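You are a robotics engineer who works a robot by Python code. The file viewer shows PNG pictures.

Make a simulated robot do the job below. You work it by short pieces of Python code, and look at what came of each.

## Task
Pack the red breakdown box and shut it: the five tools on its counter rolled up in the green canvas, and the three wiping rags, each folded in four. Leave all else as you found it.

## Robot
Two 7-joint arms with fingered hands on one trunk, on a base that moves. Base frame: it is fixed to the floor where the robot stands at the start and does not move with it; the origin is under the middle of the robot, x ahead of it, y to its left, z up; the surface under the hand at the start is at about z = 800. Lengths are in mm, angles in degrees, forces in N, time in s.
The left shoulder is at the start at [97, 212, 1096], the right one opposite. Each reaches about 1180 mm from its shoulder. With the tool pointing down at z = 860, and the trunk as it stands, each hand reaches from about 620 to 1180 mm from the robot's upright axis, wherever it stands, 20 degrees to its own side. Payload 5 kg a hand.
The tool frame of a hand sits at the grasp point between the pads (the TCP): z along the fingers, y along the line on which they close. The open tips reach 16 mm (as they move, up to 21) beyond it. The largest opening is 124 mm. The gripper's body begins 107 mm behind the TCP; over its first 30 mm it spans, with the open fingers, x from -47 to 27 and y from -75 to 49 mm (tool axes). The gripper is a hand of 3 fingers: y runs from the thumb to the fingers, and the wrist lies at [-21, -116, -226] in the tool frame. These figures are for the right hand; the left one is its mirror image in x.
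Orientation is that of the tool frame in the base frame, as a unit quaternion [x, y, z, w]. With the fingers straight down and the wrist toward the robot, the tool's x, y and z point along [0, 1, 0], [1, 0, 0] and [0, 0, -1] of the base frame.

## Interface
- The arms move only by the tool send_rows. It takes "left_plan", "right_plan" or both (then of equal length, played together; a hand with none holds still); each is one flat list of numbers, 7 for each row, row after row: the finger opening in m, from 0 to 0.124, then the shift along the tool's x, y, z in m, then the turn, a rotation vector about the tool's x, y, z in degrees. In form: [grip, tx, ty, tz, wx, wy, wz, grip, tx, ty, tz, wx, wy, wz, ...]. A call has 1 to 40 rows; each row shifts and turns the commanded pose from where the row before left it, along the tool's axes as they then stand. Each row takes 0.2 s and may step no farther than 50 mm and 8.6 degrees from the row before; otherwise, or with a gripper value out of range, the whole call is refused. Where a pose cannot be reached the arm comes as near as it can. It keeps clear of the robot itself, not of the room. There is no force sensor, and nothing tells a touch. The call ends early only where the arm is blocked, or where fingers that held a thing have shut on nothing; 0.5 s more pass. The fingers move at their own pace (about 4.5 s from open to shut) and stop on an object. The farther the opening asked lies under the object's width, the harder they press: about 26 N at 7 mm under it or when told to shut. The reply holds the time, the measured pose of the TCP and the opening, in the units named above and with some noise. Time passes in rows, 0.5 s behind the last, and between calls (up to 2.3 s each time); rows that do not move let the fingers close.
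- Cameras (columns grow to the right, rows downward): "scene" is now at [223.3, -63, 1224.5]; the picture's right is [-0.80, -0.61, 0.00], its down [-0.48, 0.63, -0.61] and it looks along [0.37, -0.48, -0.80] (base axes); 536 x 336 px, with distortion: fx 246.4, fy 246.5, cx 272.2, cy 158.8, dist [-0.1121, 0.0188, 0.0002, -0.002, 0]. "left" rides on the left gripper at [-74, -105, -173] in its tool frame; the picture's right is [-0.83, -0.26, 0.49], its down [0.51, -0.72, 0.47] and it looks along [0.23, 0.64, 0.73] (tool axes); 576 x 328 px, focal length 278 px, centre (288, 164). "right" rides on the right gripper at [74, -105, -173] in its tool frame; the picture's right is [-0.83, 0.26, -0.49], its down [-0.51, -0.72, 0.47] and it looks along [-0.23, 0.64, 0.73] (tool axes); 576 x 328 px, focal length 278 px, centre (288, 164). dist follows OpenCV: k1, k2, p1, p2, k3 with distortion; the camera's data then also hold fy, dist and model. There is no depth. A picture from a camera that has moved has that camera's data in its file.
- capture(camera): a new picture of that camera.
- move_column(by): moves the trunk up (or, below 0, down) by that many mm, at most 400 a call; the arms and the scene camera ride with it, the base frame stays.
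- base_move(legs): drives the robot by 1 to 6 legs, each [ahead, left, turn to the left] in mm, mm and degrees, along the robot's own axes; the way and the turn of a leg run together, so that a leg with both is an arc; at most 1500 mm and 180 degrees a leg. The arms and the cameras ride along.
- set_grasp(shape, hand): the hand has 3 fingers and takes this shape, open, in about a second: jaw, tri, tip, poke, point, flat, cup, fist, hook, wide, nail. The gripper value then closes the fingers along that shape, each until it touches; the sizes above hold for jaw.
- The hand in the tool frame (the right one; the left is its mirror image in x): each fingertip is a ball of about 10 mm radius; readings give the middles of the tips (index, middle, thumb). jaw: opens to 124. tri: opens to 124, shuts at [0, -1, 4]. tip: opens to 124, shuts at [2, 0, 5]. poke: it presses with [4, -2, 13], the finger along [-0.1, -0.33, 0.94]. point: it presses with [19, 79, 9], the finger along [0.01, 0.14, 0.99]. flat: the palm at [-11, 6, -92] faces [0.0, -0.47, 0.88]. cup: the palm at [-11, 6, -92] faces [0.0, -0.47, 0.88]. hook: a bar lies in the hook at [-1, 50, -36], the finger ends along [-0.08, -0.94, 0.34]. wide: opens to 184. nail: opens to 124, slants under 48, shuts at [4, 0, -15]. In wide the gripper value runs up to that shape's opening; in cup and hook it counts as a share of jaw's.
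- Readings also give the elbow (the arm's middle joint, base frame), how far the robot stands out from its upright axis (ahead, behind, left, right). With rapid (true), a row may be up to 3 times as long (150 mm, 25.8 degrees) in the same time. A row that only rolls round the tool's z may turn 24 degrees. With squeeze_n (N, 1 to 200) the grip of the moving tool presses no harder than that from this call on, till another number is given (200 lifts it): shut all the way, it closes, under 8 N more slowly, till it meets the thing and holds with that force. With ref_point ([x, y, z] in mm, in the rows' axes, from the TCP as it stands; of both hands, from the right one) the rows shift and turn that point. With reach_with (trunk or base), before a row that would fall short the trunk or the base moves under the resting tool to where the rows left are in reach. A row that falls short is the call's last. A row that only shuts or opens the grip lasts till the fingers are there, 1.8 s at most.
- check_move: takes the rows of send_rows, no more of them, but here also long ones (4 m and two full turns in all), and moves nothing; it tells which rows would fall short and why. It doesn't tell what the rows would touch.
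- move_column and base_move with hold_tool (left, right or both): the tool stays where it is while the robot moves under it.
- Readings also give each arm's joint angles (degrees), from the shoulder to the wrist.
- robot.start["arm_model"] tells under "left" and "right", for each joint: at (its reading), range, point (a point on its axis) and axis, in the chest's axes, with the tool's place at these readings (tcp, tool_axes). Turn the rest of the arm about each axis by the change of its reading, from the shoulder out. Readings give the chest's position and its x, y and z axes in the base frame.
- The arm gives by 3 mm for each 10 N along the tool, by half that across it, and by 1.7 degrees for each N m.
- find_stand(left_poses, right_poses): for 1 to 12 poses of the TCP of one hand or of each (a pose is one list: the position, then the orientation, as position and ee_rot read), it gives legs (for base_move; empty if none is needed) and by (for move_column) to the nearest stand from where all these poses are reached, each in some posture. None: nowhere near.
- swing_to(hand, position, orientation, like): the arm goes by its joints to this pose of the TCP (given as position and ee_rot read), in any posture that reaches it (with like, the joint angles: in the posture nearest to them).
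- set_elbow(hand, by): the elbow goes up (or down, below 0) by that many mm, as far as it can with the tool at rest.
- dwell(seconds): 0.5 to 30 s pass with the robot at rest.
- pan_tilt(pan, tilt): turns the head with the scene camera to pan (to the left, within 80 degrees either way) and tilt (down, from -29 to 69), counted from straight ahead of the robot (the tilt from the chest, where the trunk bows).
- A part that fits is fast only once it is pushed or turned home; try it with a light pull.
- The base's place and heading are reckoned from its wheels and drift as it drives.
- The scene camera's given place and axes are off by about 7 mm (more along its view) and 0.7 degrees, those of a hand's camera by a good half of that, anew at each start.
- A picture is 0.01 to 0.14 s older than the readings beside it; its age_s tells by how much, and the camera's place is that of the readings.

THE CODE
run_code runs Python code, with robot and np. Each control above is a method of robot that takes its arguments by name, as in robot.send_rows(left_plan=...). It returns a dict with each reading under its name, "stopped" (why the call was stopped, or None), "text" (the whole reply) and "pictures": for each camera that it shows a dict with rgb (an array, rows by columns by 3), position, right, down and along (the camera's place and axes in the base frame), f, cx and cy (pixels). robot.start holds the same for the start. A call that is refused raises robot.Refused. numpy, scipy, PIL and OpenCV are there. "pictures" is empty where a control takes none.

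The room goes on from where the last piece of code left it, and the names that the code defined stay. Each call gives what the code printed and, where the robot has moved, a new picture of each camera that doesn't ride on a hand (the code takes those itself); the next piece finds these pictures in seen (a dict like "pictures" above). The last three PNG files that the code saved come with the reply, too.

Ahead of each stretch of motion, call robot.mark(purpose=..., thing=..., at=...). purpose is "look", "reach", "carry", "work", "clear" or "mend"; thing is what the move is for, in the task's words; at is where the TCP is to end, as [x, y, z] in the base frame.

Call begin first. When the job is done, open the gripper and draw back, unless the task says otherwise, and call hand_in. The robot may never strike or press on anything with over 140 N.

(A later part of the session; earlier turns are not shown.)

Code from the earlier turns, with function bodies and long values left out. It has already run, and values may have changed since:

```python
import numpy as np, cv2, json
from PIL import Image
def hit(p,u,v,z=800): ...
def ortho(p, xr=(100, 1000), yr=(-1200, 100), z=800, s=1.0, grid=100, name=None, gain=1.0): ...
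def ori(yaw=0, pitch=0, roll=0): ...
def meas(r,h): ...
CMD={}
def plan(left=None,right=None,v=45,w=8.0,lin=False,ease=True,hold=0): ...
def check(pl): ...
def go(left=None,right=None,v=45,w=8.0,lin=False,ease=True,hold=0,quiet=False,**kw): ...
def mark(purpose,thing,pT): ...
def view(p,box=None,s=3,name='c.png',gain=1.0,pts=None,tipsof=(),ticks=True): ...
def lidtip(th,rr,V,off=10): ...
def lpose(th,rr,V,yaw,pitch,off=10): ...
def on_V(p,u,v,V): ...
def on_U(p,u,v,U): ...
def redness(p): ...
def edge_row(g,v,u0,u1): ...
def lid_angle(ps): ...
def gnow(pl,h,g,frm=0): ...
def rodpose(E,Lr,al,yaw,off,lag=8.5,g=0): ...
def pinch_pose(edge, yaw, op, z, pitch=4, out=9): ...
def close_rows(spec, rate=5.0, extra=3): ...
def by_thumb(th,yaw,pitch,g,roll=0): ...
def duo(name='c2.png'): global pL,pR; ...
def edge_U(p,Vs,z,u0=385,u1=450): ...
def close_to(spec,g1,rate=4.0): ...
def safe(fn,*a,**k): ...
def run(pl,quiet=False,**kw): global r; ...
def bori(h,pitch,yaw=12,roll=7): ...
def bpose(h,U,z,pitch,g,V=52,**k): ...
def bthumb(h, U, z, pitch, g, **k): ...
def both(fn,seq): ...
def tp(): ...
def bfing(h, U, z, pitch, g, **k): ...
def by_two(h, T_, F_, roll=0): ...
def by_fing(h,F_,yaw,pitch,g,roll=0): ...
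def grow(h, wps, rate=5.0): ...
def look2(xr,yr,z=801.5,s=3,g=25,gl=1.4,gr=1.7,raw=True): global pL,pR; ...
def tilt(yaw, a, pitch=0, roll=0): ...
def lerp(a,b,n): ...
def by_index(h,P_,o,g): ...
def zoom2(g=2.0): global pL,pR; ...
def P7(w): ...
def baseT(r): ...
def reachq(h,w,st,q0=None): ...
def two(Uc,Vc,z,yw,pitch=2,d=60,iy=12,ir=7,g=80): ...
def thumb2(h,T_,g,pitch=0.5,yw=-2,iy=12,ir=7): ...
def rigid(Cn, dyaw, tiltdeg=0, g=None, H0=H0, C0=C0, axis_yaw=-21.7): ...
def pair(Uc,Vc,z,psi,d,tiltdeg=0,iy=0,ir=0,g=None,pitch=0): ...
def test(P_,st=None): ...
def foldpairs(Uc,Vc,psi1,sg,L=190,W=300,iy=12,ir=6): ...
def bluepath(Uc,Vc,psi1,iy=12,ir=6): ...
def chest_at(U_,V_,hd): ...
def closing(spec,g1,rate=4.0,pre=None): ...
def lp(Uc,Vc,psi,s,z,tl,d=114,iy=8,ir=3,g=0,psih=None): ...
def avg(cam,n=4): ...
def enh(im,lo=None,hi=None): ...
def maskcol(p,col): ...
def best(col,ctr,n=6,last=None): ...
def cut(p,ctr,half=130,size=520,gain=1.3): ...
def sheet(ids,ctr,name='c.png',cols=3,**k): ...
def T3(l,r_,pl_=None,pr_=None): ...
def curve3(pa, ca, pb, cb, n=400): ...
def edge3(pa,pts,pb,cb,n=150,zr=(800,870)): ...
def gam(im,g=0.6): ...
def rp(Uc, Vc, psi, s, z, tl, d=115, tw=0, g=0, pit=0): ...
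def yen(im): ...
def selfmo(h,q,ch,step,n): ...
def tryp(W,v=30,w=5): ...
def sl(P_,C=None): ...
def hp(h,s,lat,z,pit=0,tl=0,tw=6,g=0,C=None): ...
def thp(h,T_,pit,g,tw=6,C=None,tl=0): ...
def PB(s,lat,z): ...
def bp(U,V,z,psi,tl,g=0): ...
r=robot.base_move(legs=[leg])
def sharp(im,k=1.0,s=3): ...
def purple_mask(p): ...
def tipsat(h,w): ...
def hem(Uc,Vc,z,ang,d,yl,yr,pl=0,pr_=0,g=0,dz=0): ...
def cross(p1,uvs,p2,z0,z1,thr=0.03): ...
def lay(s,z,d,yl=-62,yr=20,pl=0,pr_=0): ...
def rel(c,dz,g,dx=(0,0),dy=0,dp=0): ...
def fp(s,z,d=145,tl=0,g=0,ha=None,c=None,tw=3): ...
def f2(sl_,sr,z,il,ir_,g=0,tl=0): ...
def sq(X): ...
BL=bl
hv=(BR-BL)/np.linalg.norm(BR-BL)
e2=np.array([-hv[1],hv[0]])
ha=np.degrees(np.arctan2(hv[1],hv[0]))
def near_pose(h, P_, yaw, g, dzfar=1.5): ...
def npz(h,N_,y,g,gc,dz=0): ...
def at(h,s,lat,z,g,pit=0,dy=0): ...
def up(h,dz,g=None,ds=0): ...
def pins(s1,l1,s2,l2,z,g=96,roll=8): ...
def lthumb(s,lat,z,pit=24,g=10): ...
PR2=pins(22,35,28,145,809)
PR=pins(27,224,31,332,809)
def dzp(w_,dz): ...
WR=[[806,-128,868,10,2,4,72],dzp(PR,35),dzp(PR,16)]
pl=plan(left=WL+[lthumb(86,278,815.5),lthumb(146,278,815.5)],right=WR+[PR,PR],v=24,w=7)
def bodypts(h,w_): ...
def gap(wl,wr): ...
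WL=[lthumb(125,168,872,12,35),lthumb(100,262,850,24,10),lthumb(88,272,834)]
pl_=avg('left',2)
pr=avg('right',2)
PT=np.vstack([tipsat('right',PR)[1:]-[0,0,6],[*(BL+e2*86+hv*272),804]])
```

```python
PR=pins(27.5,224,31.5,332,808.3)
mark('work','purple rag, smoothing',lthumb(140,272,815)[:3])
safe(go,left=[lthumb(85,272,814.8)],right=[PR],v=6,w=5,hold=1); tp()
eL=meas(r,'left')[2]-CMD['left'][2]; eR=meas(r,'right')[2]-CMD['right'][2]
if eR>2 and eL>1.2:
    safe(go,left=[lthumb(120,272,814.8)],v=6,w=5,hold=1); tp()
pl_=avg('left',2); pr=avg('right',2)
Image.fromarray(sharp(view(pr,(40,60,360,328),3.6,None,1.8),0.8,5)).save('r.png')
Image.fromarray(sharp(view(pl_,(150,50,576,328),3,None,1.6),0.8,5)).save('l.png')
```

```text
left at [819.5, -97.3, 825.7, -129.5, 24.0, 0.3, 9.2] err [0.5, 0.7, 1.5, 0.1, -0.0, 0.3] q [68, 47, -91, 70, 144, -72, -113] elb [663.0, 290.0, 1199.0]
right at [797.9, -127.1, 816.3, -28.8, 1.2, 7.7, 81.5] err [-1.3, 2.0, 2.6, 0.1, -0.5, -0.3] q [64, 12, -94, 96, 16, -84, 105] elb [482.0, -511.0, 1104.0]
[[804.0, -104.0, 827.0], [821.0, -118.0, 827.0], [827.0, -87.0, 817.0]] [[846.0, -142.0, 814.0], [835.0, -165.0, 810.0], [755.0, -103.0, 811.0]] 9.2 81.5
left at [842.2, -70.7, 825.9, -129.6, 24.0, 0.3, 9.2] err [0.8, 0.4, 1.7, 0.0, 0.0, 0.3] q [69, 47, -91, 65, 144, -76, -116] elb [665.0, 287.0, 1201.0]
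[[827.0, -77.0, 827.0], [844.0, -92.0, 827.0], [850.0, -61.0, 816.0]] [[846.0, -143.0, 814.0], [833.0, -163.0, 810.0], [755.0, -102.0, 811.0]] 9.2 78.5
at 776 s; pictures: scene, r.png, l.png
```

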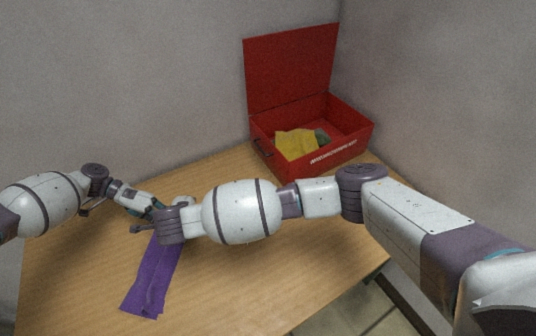

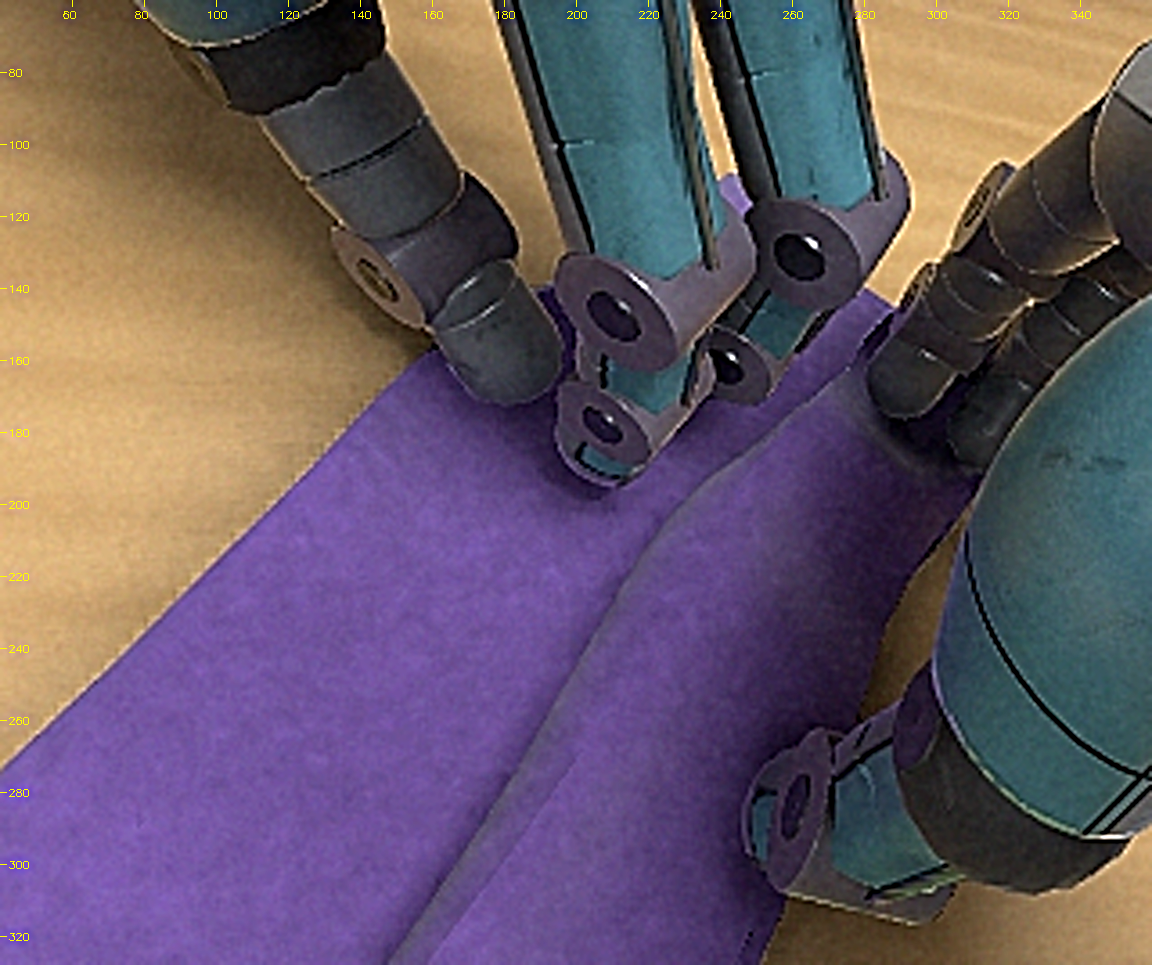

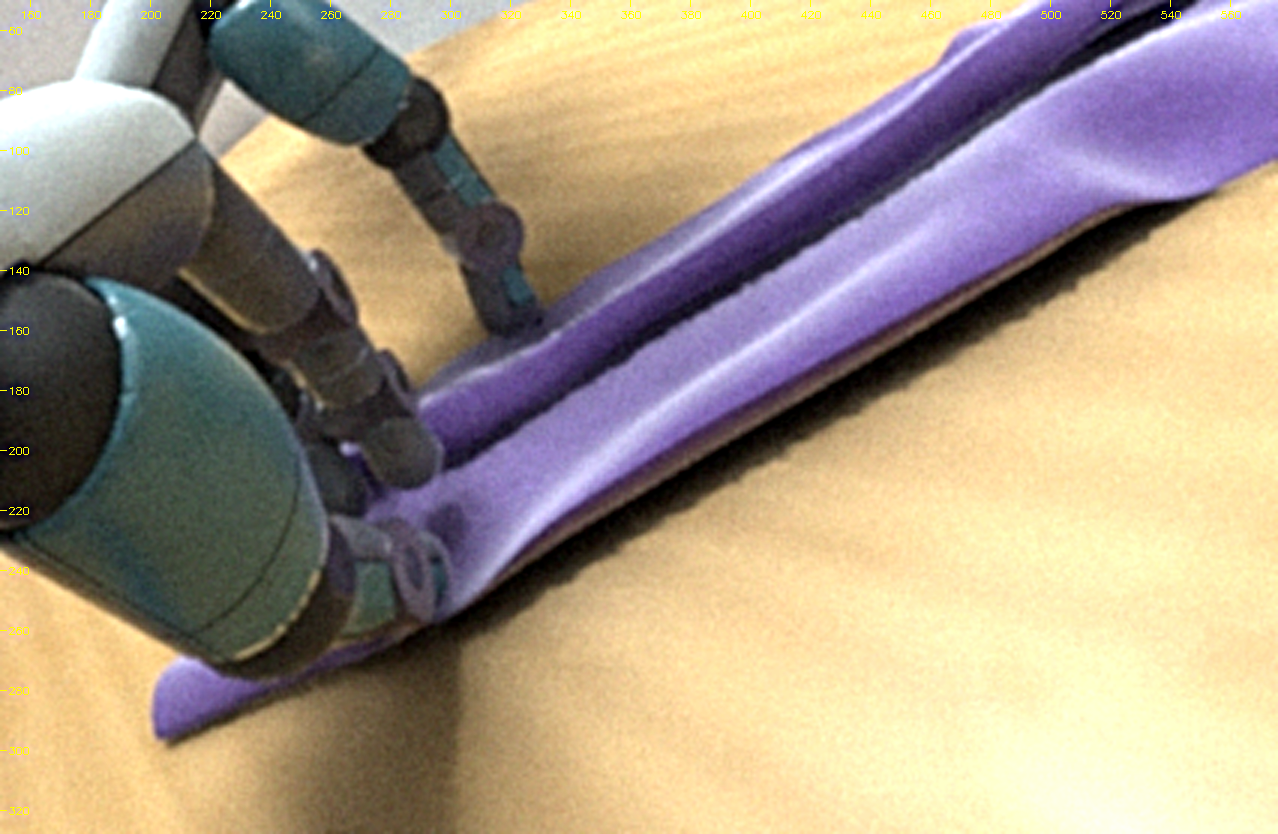

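```python
print('fold',[sq(hit(pr,u,v,807)) for u,v in [(160,157),(100,215),(42,272)]],'wave',[sq(hit(pr,u,v,808)) for u,v in [(235,196),(200,250),(150,325)]])
safe(go,left=[lthumb(137,272,814.8)],v=6,w=5,hold=1); tp()
pl_=avg('left',2); pr=avg('right',2); ps=avg('scene',5)
Image.fromarray(sharp(view(pr,(0,60,360,328),3.4,None,1.8),0.8,5)).save('r.png')
Image.fromarray(sharp(view(pl_,(150,0,576,328),3,None,1.6),0.8,5)).save('l.png')
Image.fromarray(sharp(ortho(ps,(500,1000),(-330,190),z=802,s=2,grid=50,gain=1.4),0.8,6)).save('o.png')
```

```text
fold [[140, 262], [136, 208], [133, 171]] wave [[79, 269], [76, 223], [73, 177]]
left at [852.8, -57.7, 825.7, -129.4, 24.0, 0.4, 11.6] err [0.6, 0.3, 1.5, 0.2, -0.0, 0.4] q [67, 47, -87, 63, 142, -79, -116] elb [662.0, 287.0, 1192.0]
[[838.0, -64.0, 827.0], [855.0, -79.0, 827.0], [861.0, -47.0, 816.0]] [[846.0, -143.0, 813.0], [833.0, -164.0, 810.0], [755.0, -102.0, 812.0]] 11.6 78.2
at 777 s; pictures: scene, r.png, l.png, o.png
```

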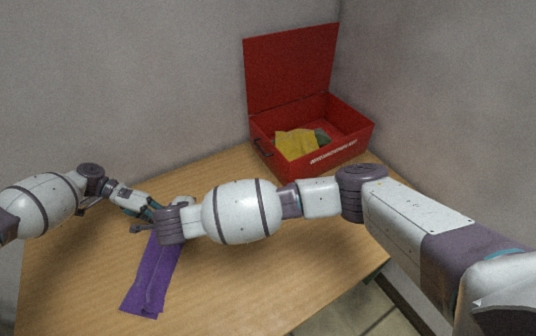

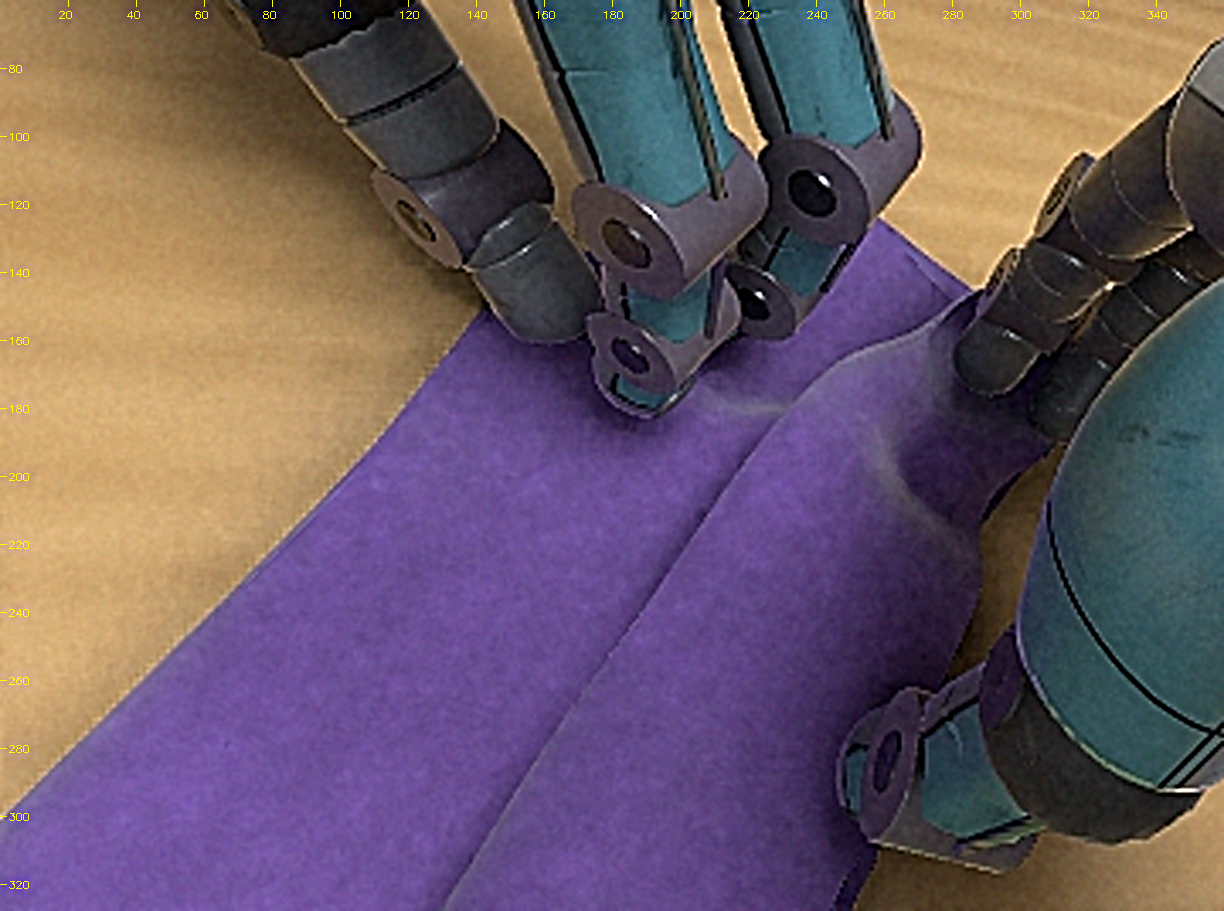

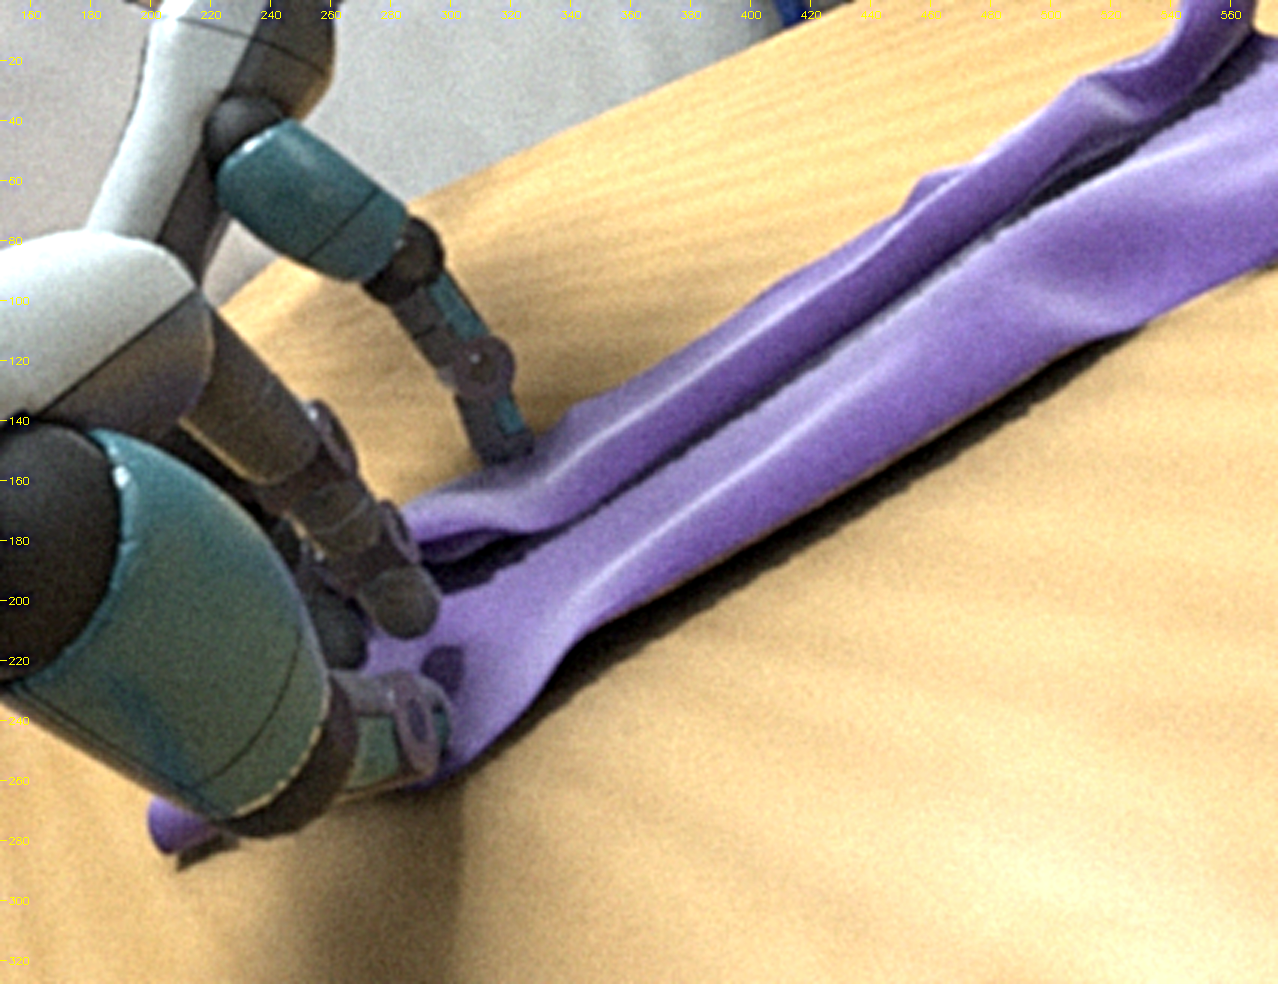

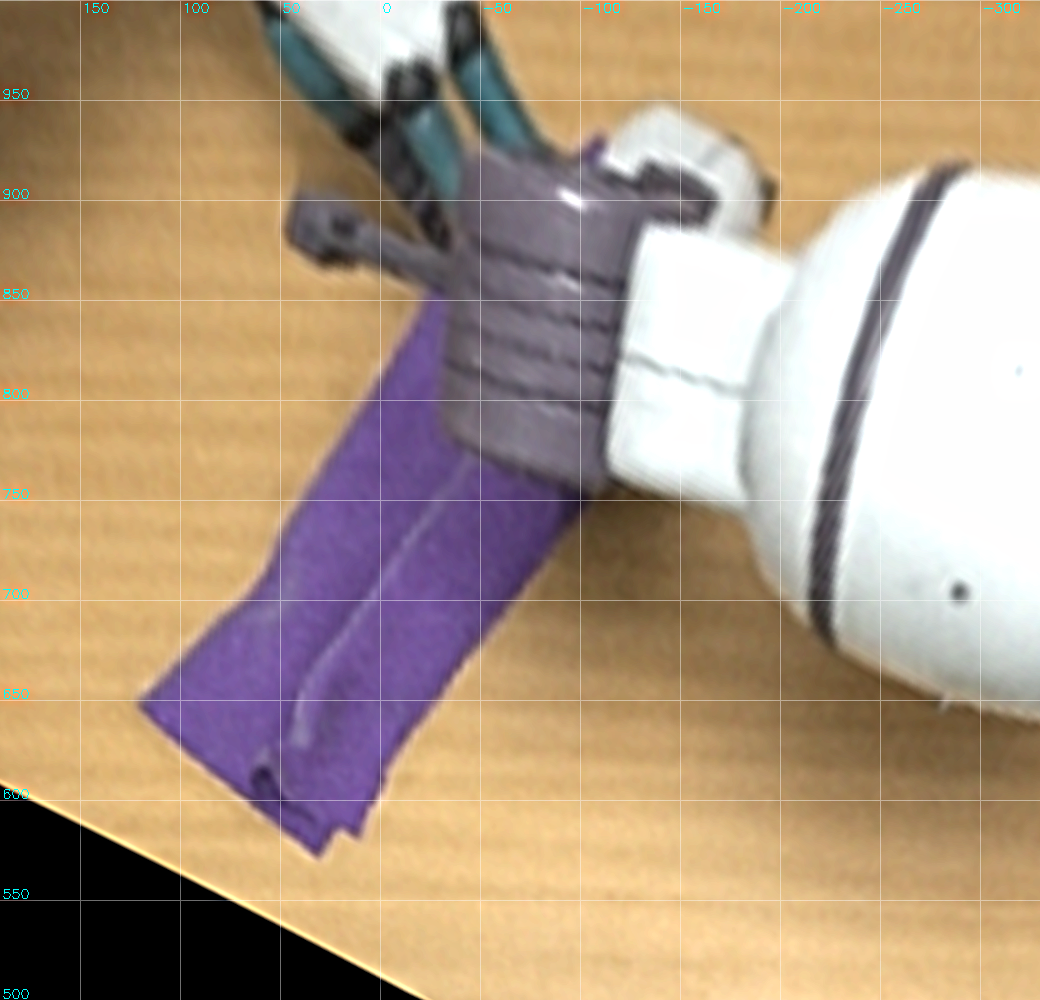

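```python
print('fold',[sq(hit(pr,u,v,807)) for u,v in [(141,153),(80,222),(5,296)]],'crest',[sq(hit(pr,u,v,815)) for u,v in [(240,172),(200,220),(160,278),(132,325)]])
W_=[lthumb(137,272,826),lthumb(122,262,836),lthumb(103,250,832),lthumb(101,248,822),lthumb(101,248,814.8),lthumb(136,248,814.8)]
print([gap(a,CMD['right']) for a in W_])
safe(go,left=W_[:5],v=[8,12,12,8,6],w=5); safe(go,left=W_[5:],v=6,w=5,hold=1); tp()
pl_=avg('left',2); pr=avg('right',2); ps=avg('scene',5)
Image.fromarray(sharp(view(pr,(0,60,360,328),3.4,None,1.8),0.8,5)).save('r.png')
Image.fromarray(sharp(view(pl_,(150,0,576,328),3,None,1.6),0.8,5)).save('l.png')
Image.fromarray(sharp(ortho(ps,(500,1000),(-330,190),z=802,s=2,grid=50,gain=1.4),0.8,6)).save('o.png')
```

```text
fold [[151, 256], [141, 199], [136, 156]] crest [[86, 285], [87, 236], [83, 196], [80, 172]]
[(50, 1, 0), (39, 6, 7), (31, 6, 7), (33, 0, 2), (30, 0, 2), (62, 1, 0)]
left at [811.3, -70.5, 826.4, -129.4, 24.0, 0.4, 9.2] err [0.5, -0.1, 2.2, 0.2, -0.0, 0.4] q [66, 50, -87, 72, 141, -74, -113] elb [649.0, 313.0, 1195.0]
left at [833.2, -43.4, 826.0, -129.6, 24.0, 0.3, 9.9] err [0.1, 0.0, 1.8, 0.0, 0.0, 0.3] q [66, 50, -86, 67, 141, -78, -115] elb [649.0, 310.0, 1194.0]
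[[818.0, -50.0, 827.0], [835.0, -66.0, 828.0], [842.0, -34.0, 816.0]] [[845.0, -143.0, 813.0], [832.0, -164.0, 810.0], [757.0, -101.0, 811.0]] 9.9 76.2
at 781 s; pictures: scene, r.png, l.png, o.png
```

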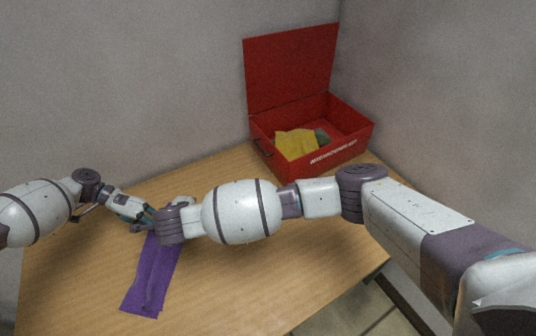

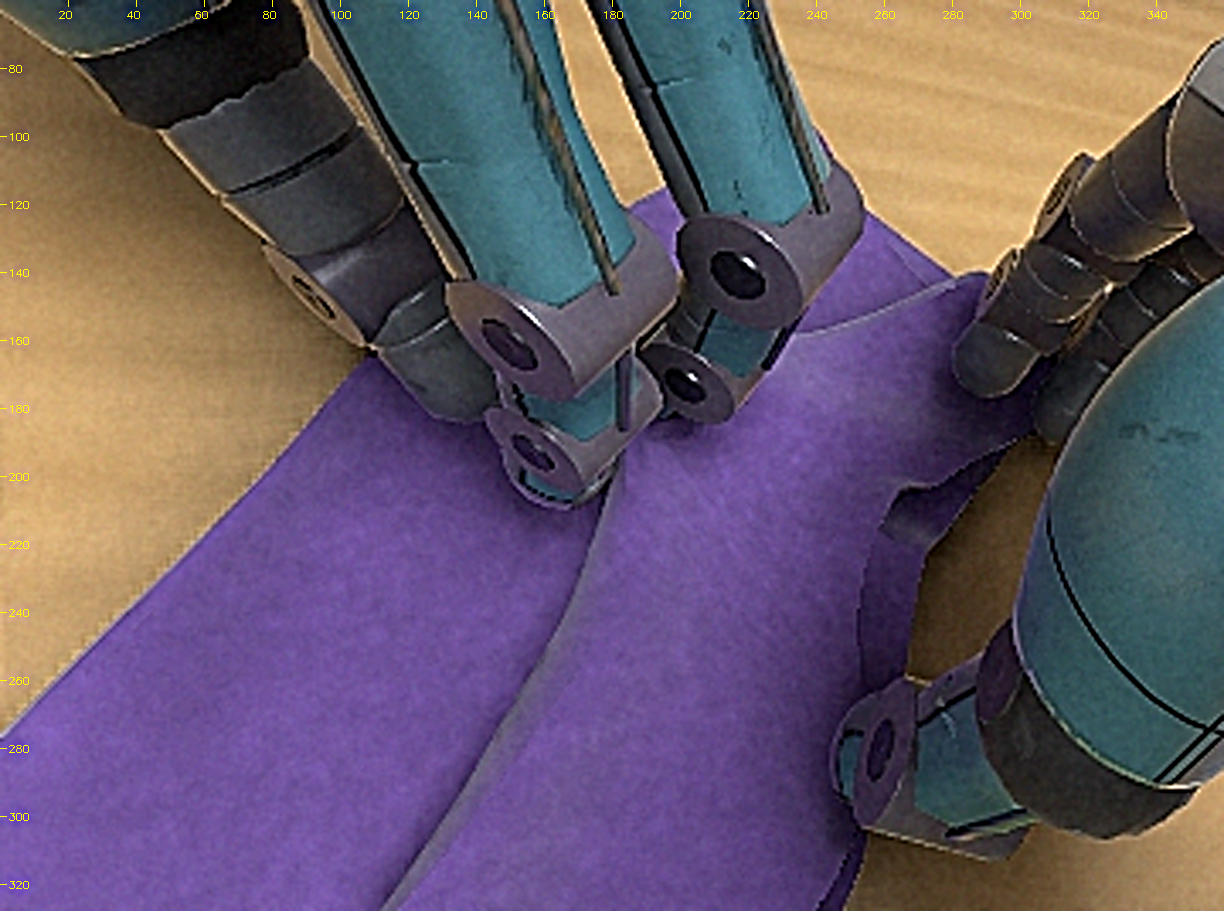

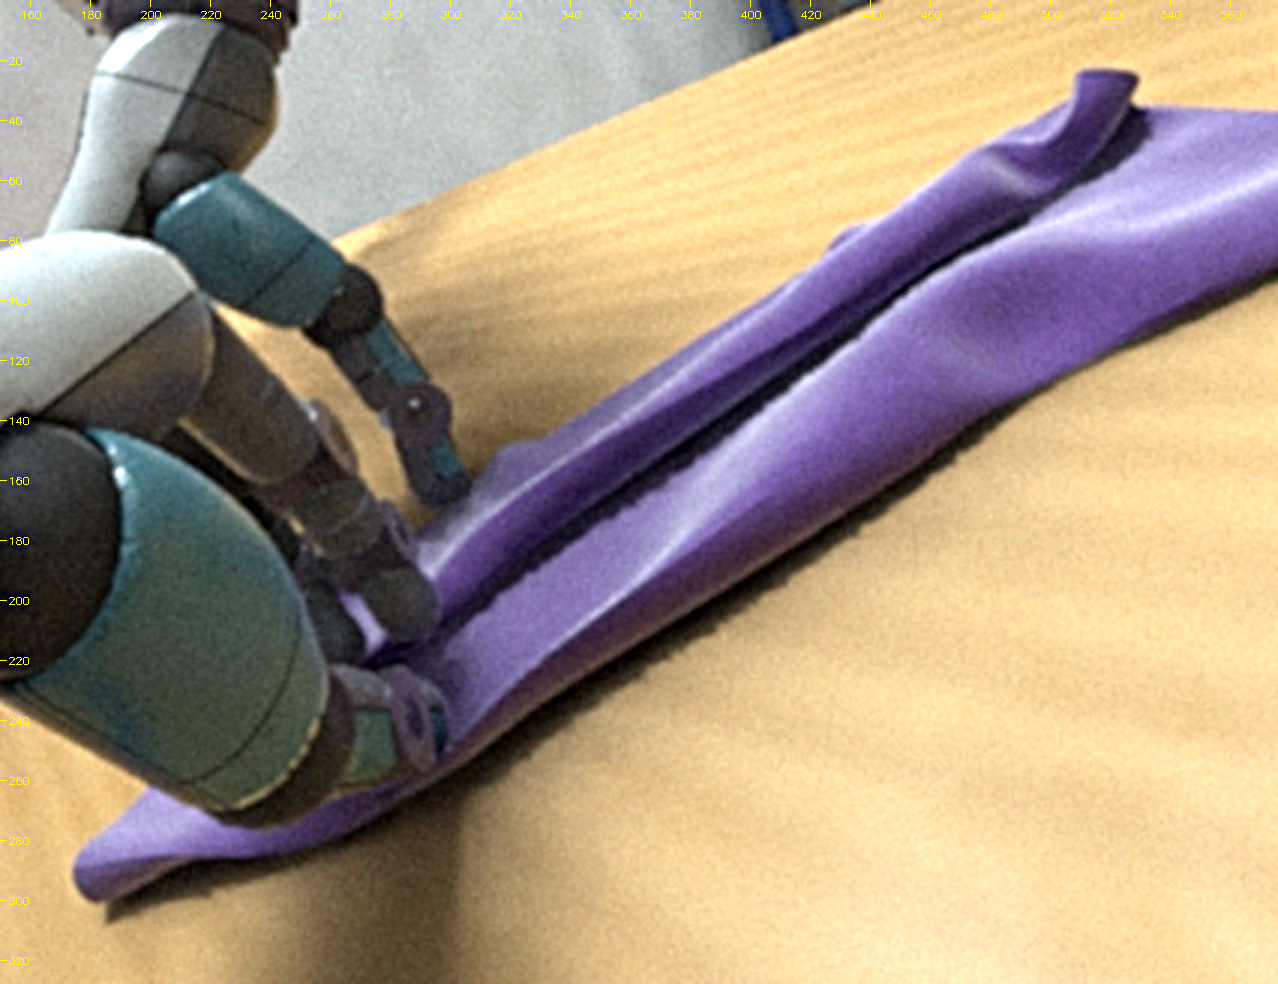

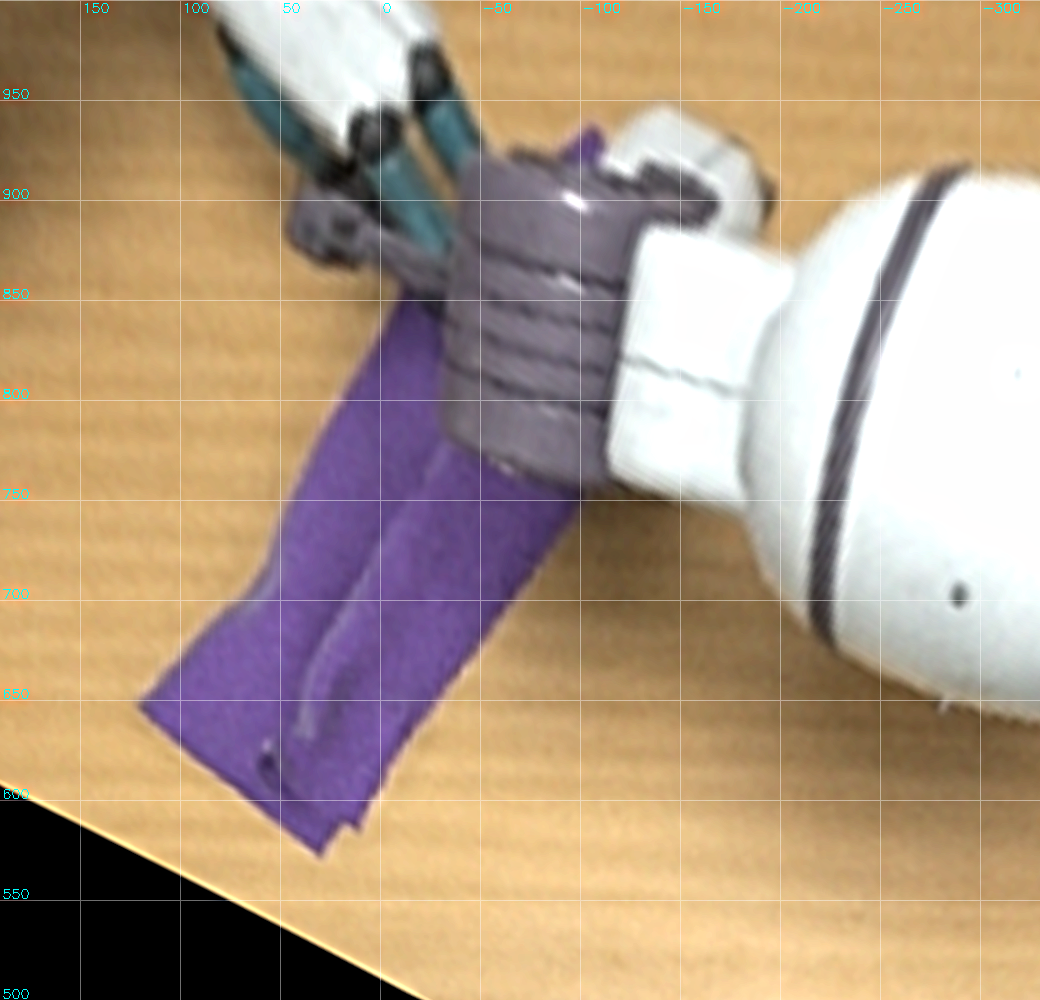

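```python
print('fold',[sq(hit(pr,u,v,807)) for u,v in [(108,165),(60,218),(3,275)]],'crest',[sq(hit(pr,u,v,815)) for u,v in [(240,157),(178,215),(150,272),(115,325)]])
W_=[lthumb(136,248,826,24,10),lthumb(128,234,838,26,22),lthumb(116,218,832,27,28),lthumb(114,216,822,27,28),lthumb(114,216,815.2,27,28),lthumb(144,216,815.2,27,28)]
print([gap(a,CMD['right']) for a in W_])
safe(go,left=W_[:5],v=[8,10,10,8,6],w=5); safe(go,left=W_[5:],v=6,w=5,hold=1); tp()
pl_=avg('left',2); pr=avg('right',2); ps=avg('scene',5)
Image.fromarray(sharp(view(pr,(0,60,360,328),3.4,None,1.8),0.8,5)).save('r.png')
Image.fromarray(sharp(view(pl_,(100,0,576,328),2.7,None,1.6),0.8,5)).save('l.png')
Image.fromarray(sharp(ortho(ps,(500,1000),(-330,190),z=802,s=2,grid=50,gain=1.4),0.8,6)).save('o.png')
```

```text
fold [[159, 236], [150, 195], [145, 162]] crest [[94, 297], [100, 231], [90, 196], [86, 169]]
[(60, 6, 7), (51, 6, 12), (32, 0, 10), (28, 0, 9), (26, 0, 9), (56, 0, 9)]
left at [790.7, -45.8, 830.6, -129.5, 27.1, 0.5, 28.1] err [1.0, -0.0, 1.3, 0.1, 0.1, 0.5] q [64, 53, -86, 74, 144, -75, -115] elb [633.0, 337.0, 1196.0]
left at [809.3, -23.2, 831.2, -129.5, 27.0, 0.4, 26.7] err [0.5, -0.5, 1.9, 0.1, -0.0, 0.4] q [65, 53, -87, 71, 144, -78, -117] elb [636.0, 335.0, 1199.0]
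[[787.0, -35.0, 838.0], [806.0, -52.0, 837.0], [823.0, -8.0, 816.0]] [[849.0, -145.0, 812.0], [836.0, -166.0, 809.0], [753.0, -103.0, 810.0]] 26.7 84.5
at 786 s; pictures: scene, r.png, l.png, o.png
```

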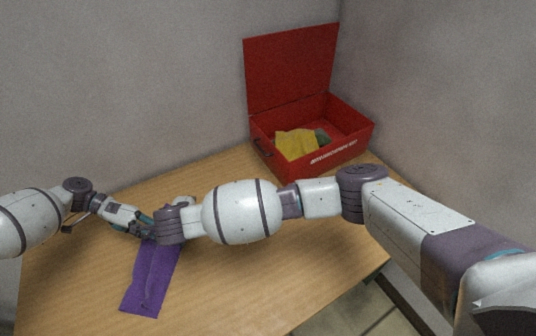

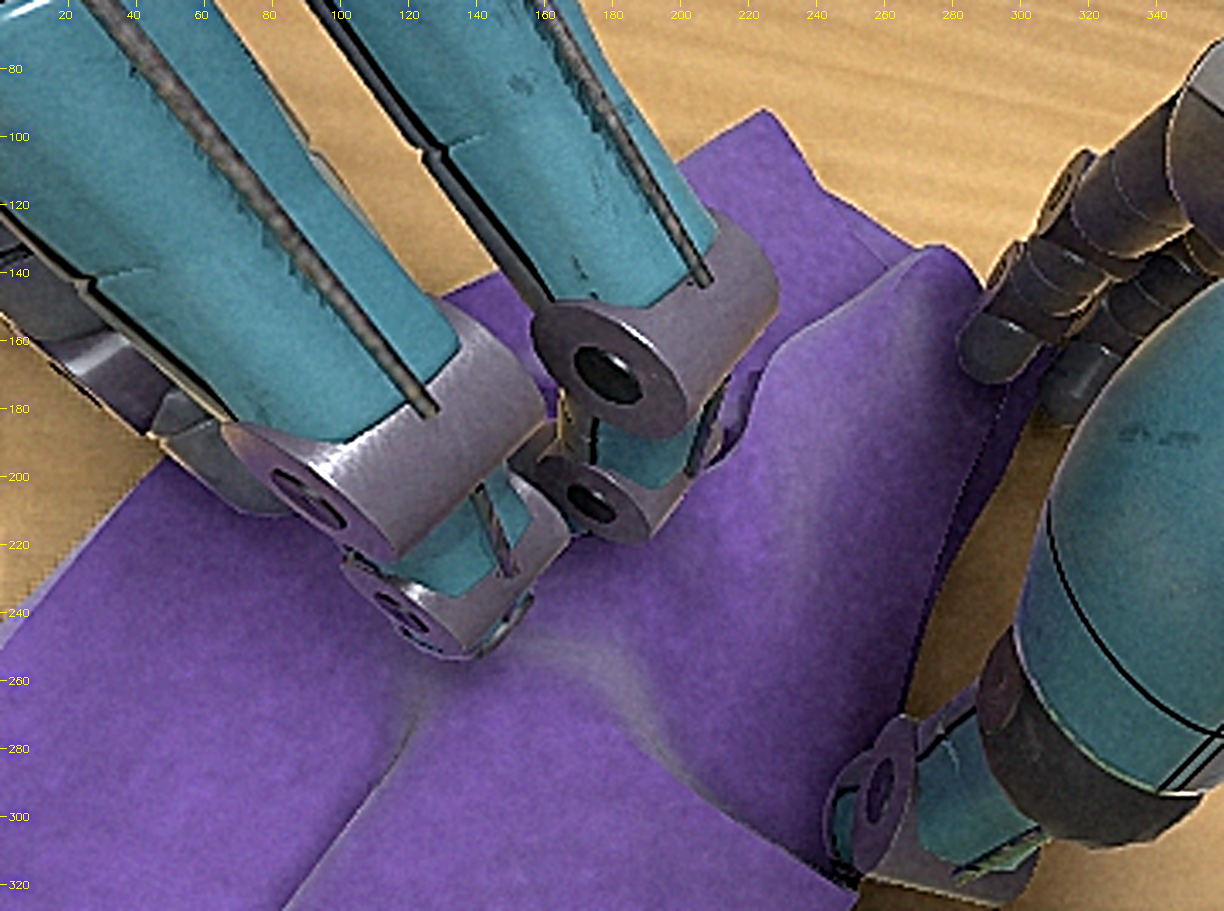

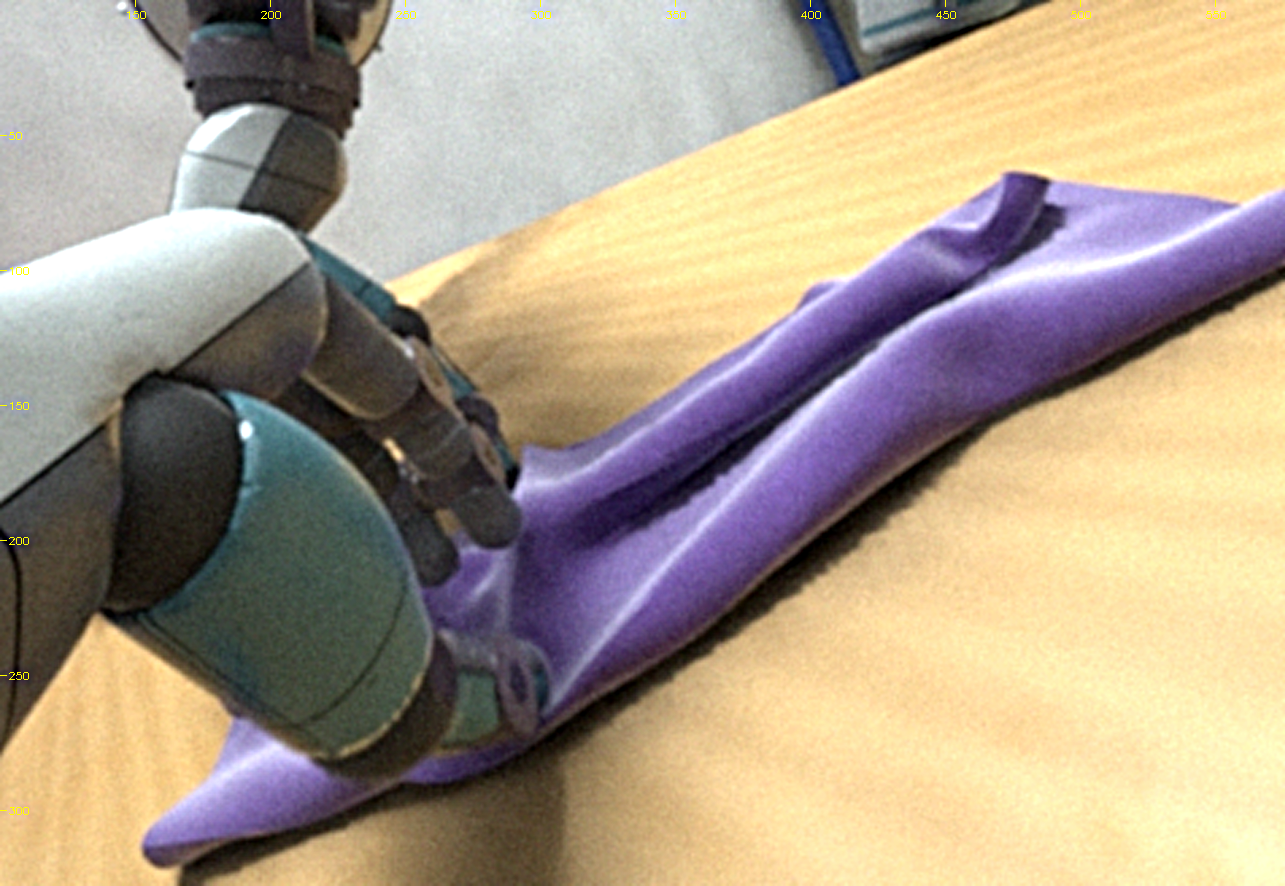

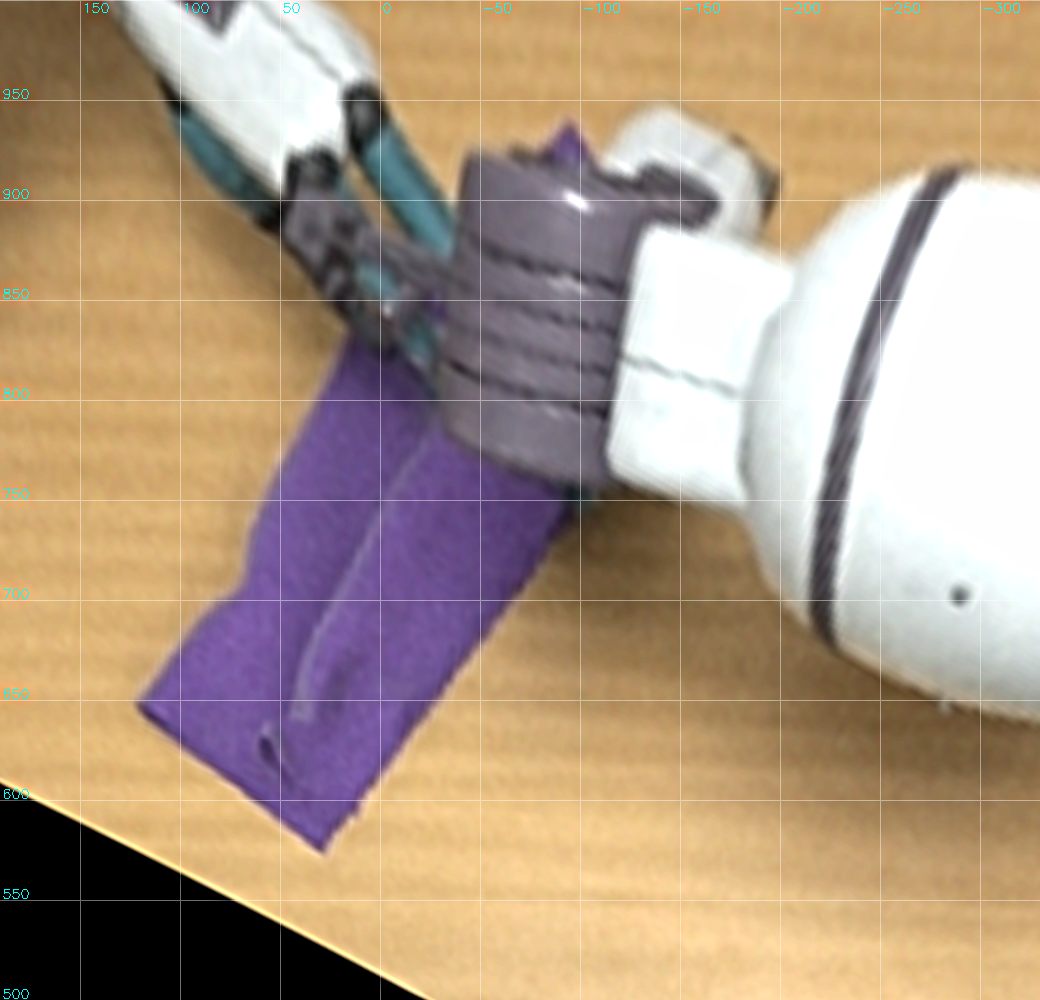

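```python
PR2=pins(27,30,31,138,808.3)
WL=[lthumb(144,216,828,27,28),lthumb(165,170,865,22,28),lthumb(150,100,865,22,24)]
WR=[dzp(CMD['right'],14),dzp((CMD['right']+PR2)/2,52),dzp(PR2,50)]
pl=plan(left=WL,right=WR,v=[10,24,24],w=6,hold=1); check(pl); print(min(gap(a,b) for a,b in zip(pl['left'],pl['right'])))
mark('reach','purple rag pleat',PR2[:3])
safe(run,pl)
pl_=avg('left',3); pr=avg('right',3); ps=avg('scene',5)
Image.fromarray(sharp(view(pr,(60,0,420,328),3.2,None,1.8),0.8,5)).save('r.png')
Image.fromarray(sharp(view(pl_,(60,80,500,328),3,None,1.6),0.8,5)).save('l.png')
Image.fromarray(sharp(ortho(ps,(500,1000),(-330,190),z=802,s=2,grid=50,gain=1.4),0.8,6)).save('o.png')
```

```text
check(12 rows): every row is in reach
left fingertips at the last pose, as now bent (base frame): [[670.0, -214.0, 881.0], [682.0, -236.0, 881.0], [714.0, -200.0, 865.0]]
right fingertips at the last pose, as now bent (base frame): [[644.0, -275.0, 861.0], [625.0, -291.0, 858.0], [566.0, -196.0, 859.0]]
(38, 1, 0)
left at [723.7, 55.9, 877.2, -129.5, 22.1, 0.4, 22.4] err [0.0, -0.6, 0.6, 0.1, 0.1, 0.4] q [64, 70, -88, 93, 140, -71, -113] elb [567.0, 439.0, 1263.0]
right at [648.7, -5.7, 863.6, -28.7, 1.8, 7.7, 88.4] err [-0.7, 0.1, -0.1, 0.2, 0.1, -0.3] q [59, 3, -98, 110, 11, -106, 114] elb [486.0, -433.0, 1068.0]
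at 789 s; pictures: scene, r.png, l.png, o.png
```

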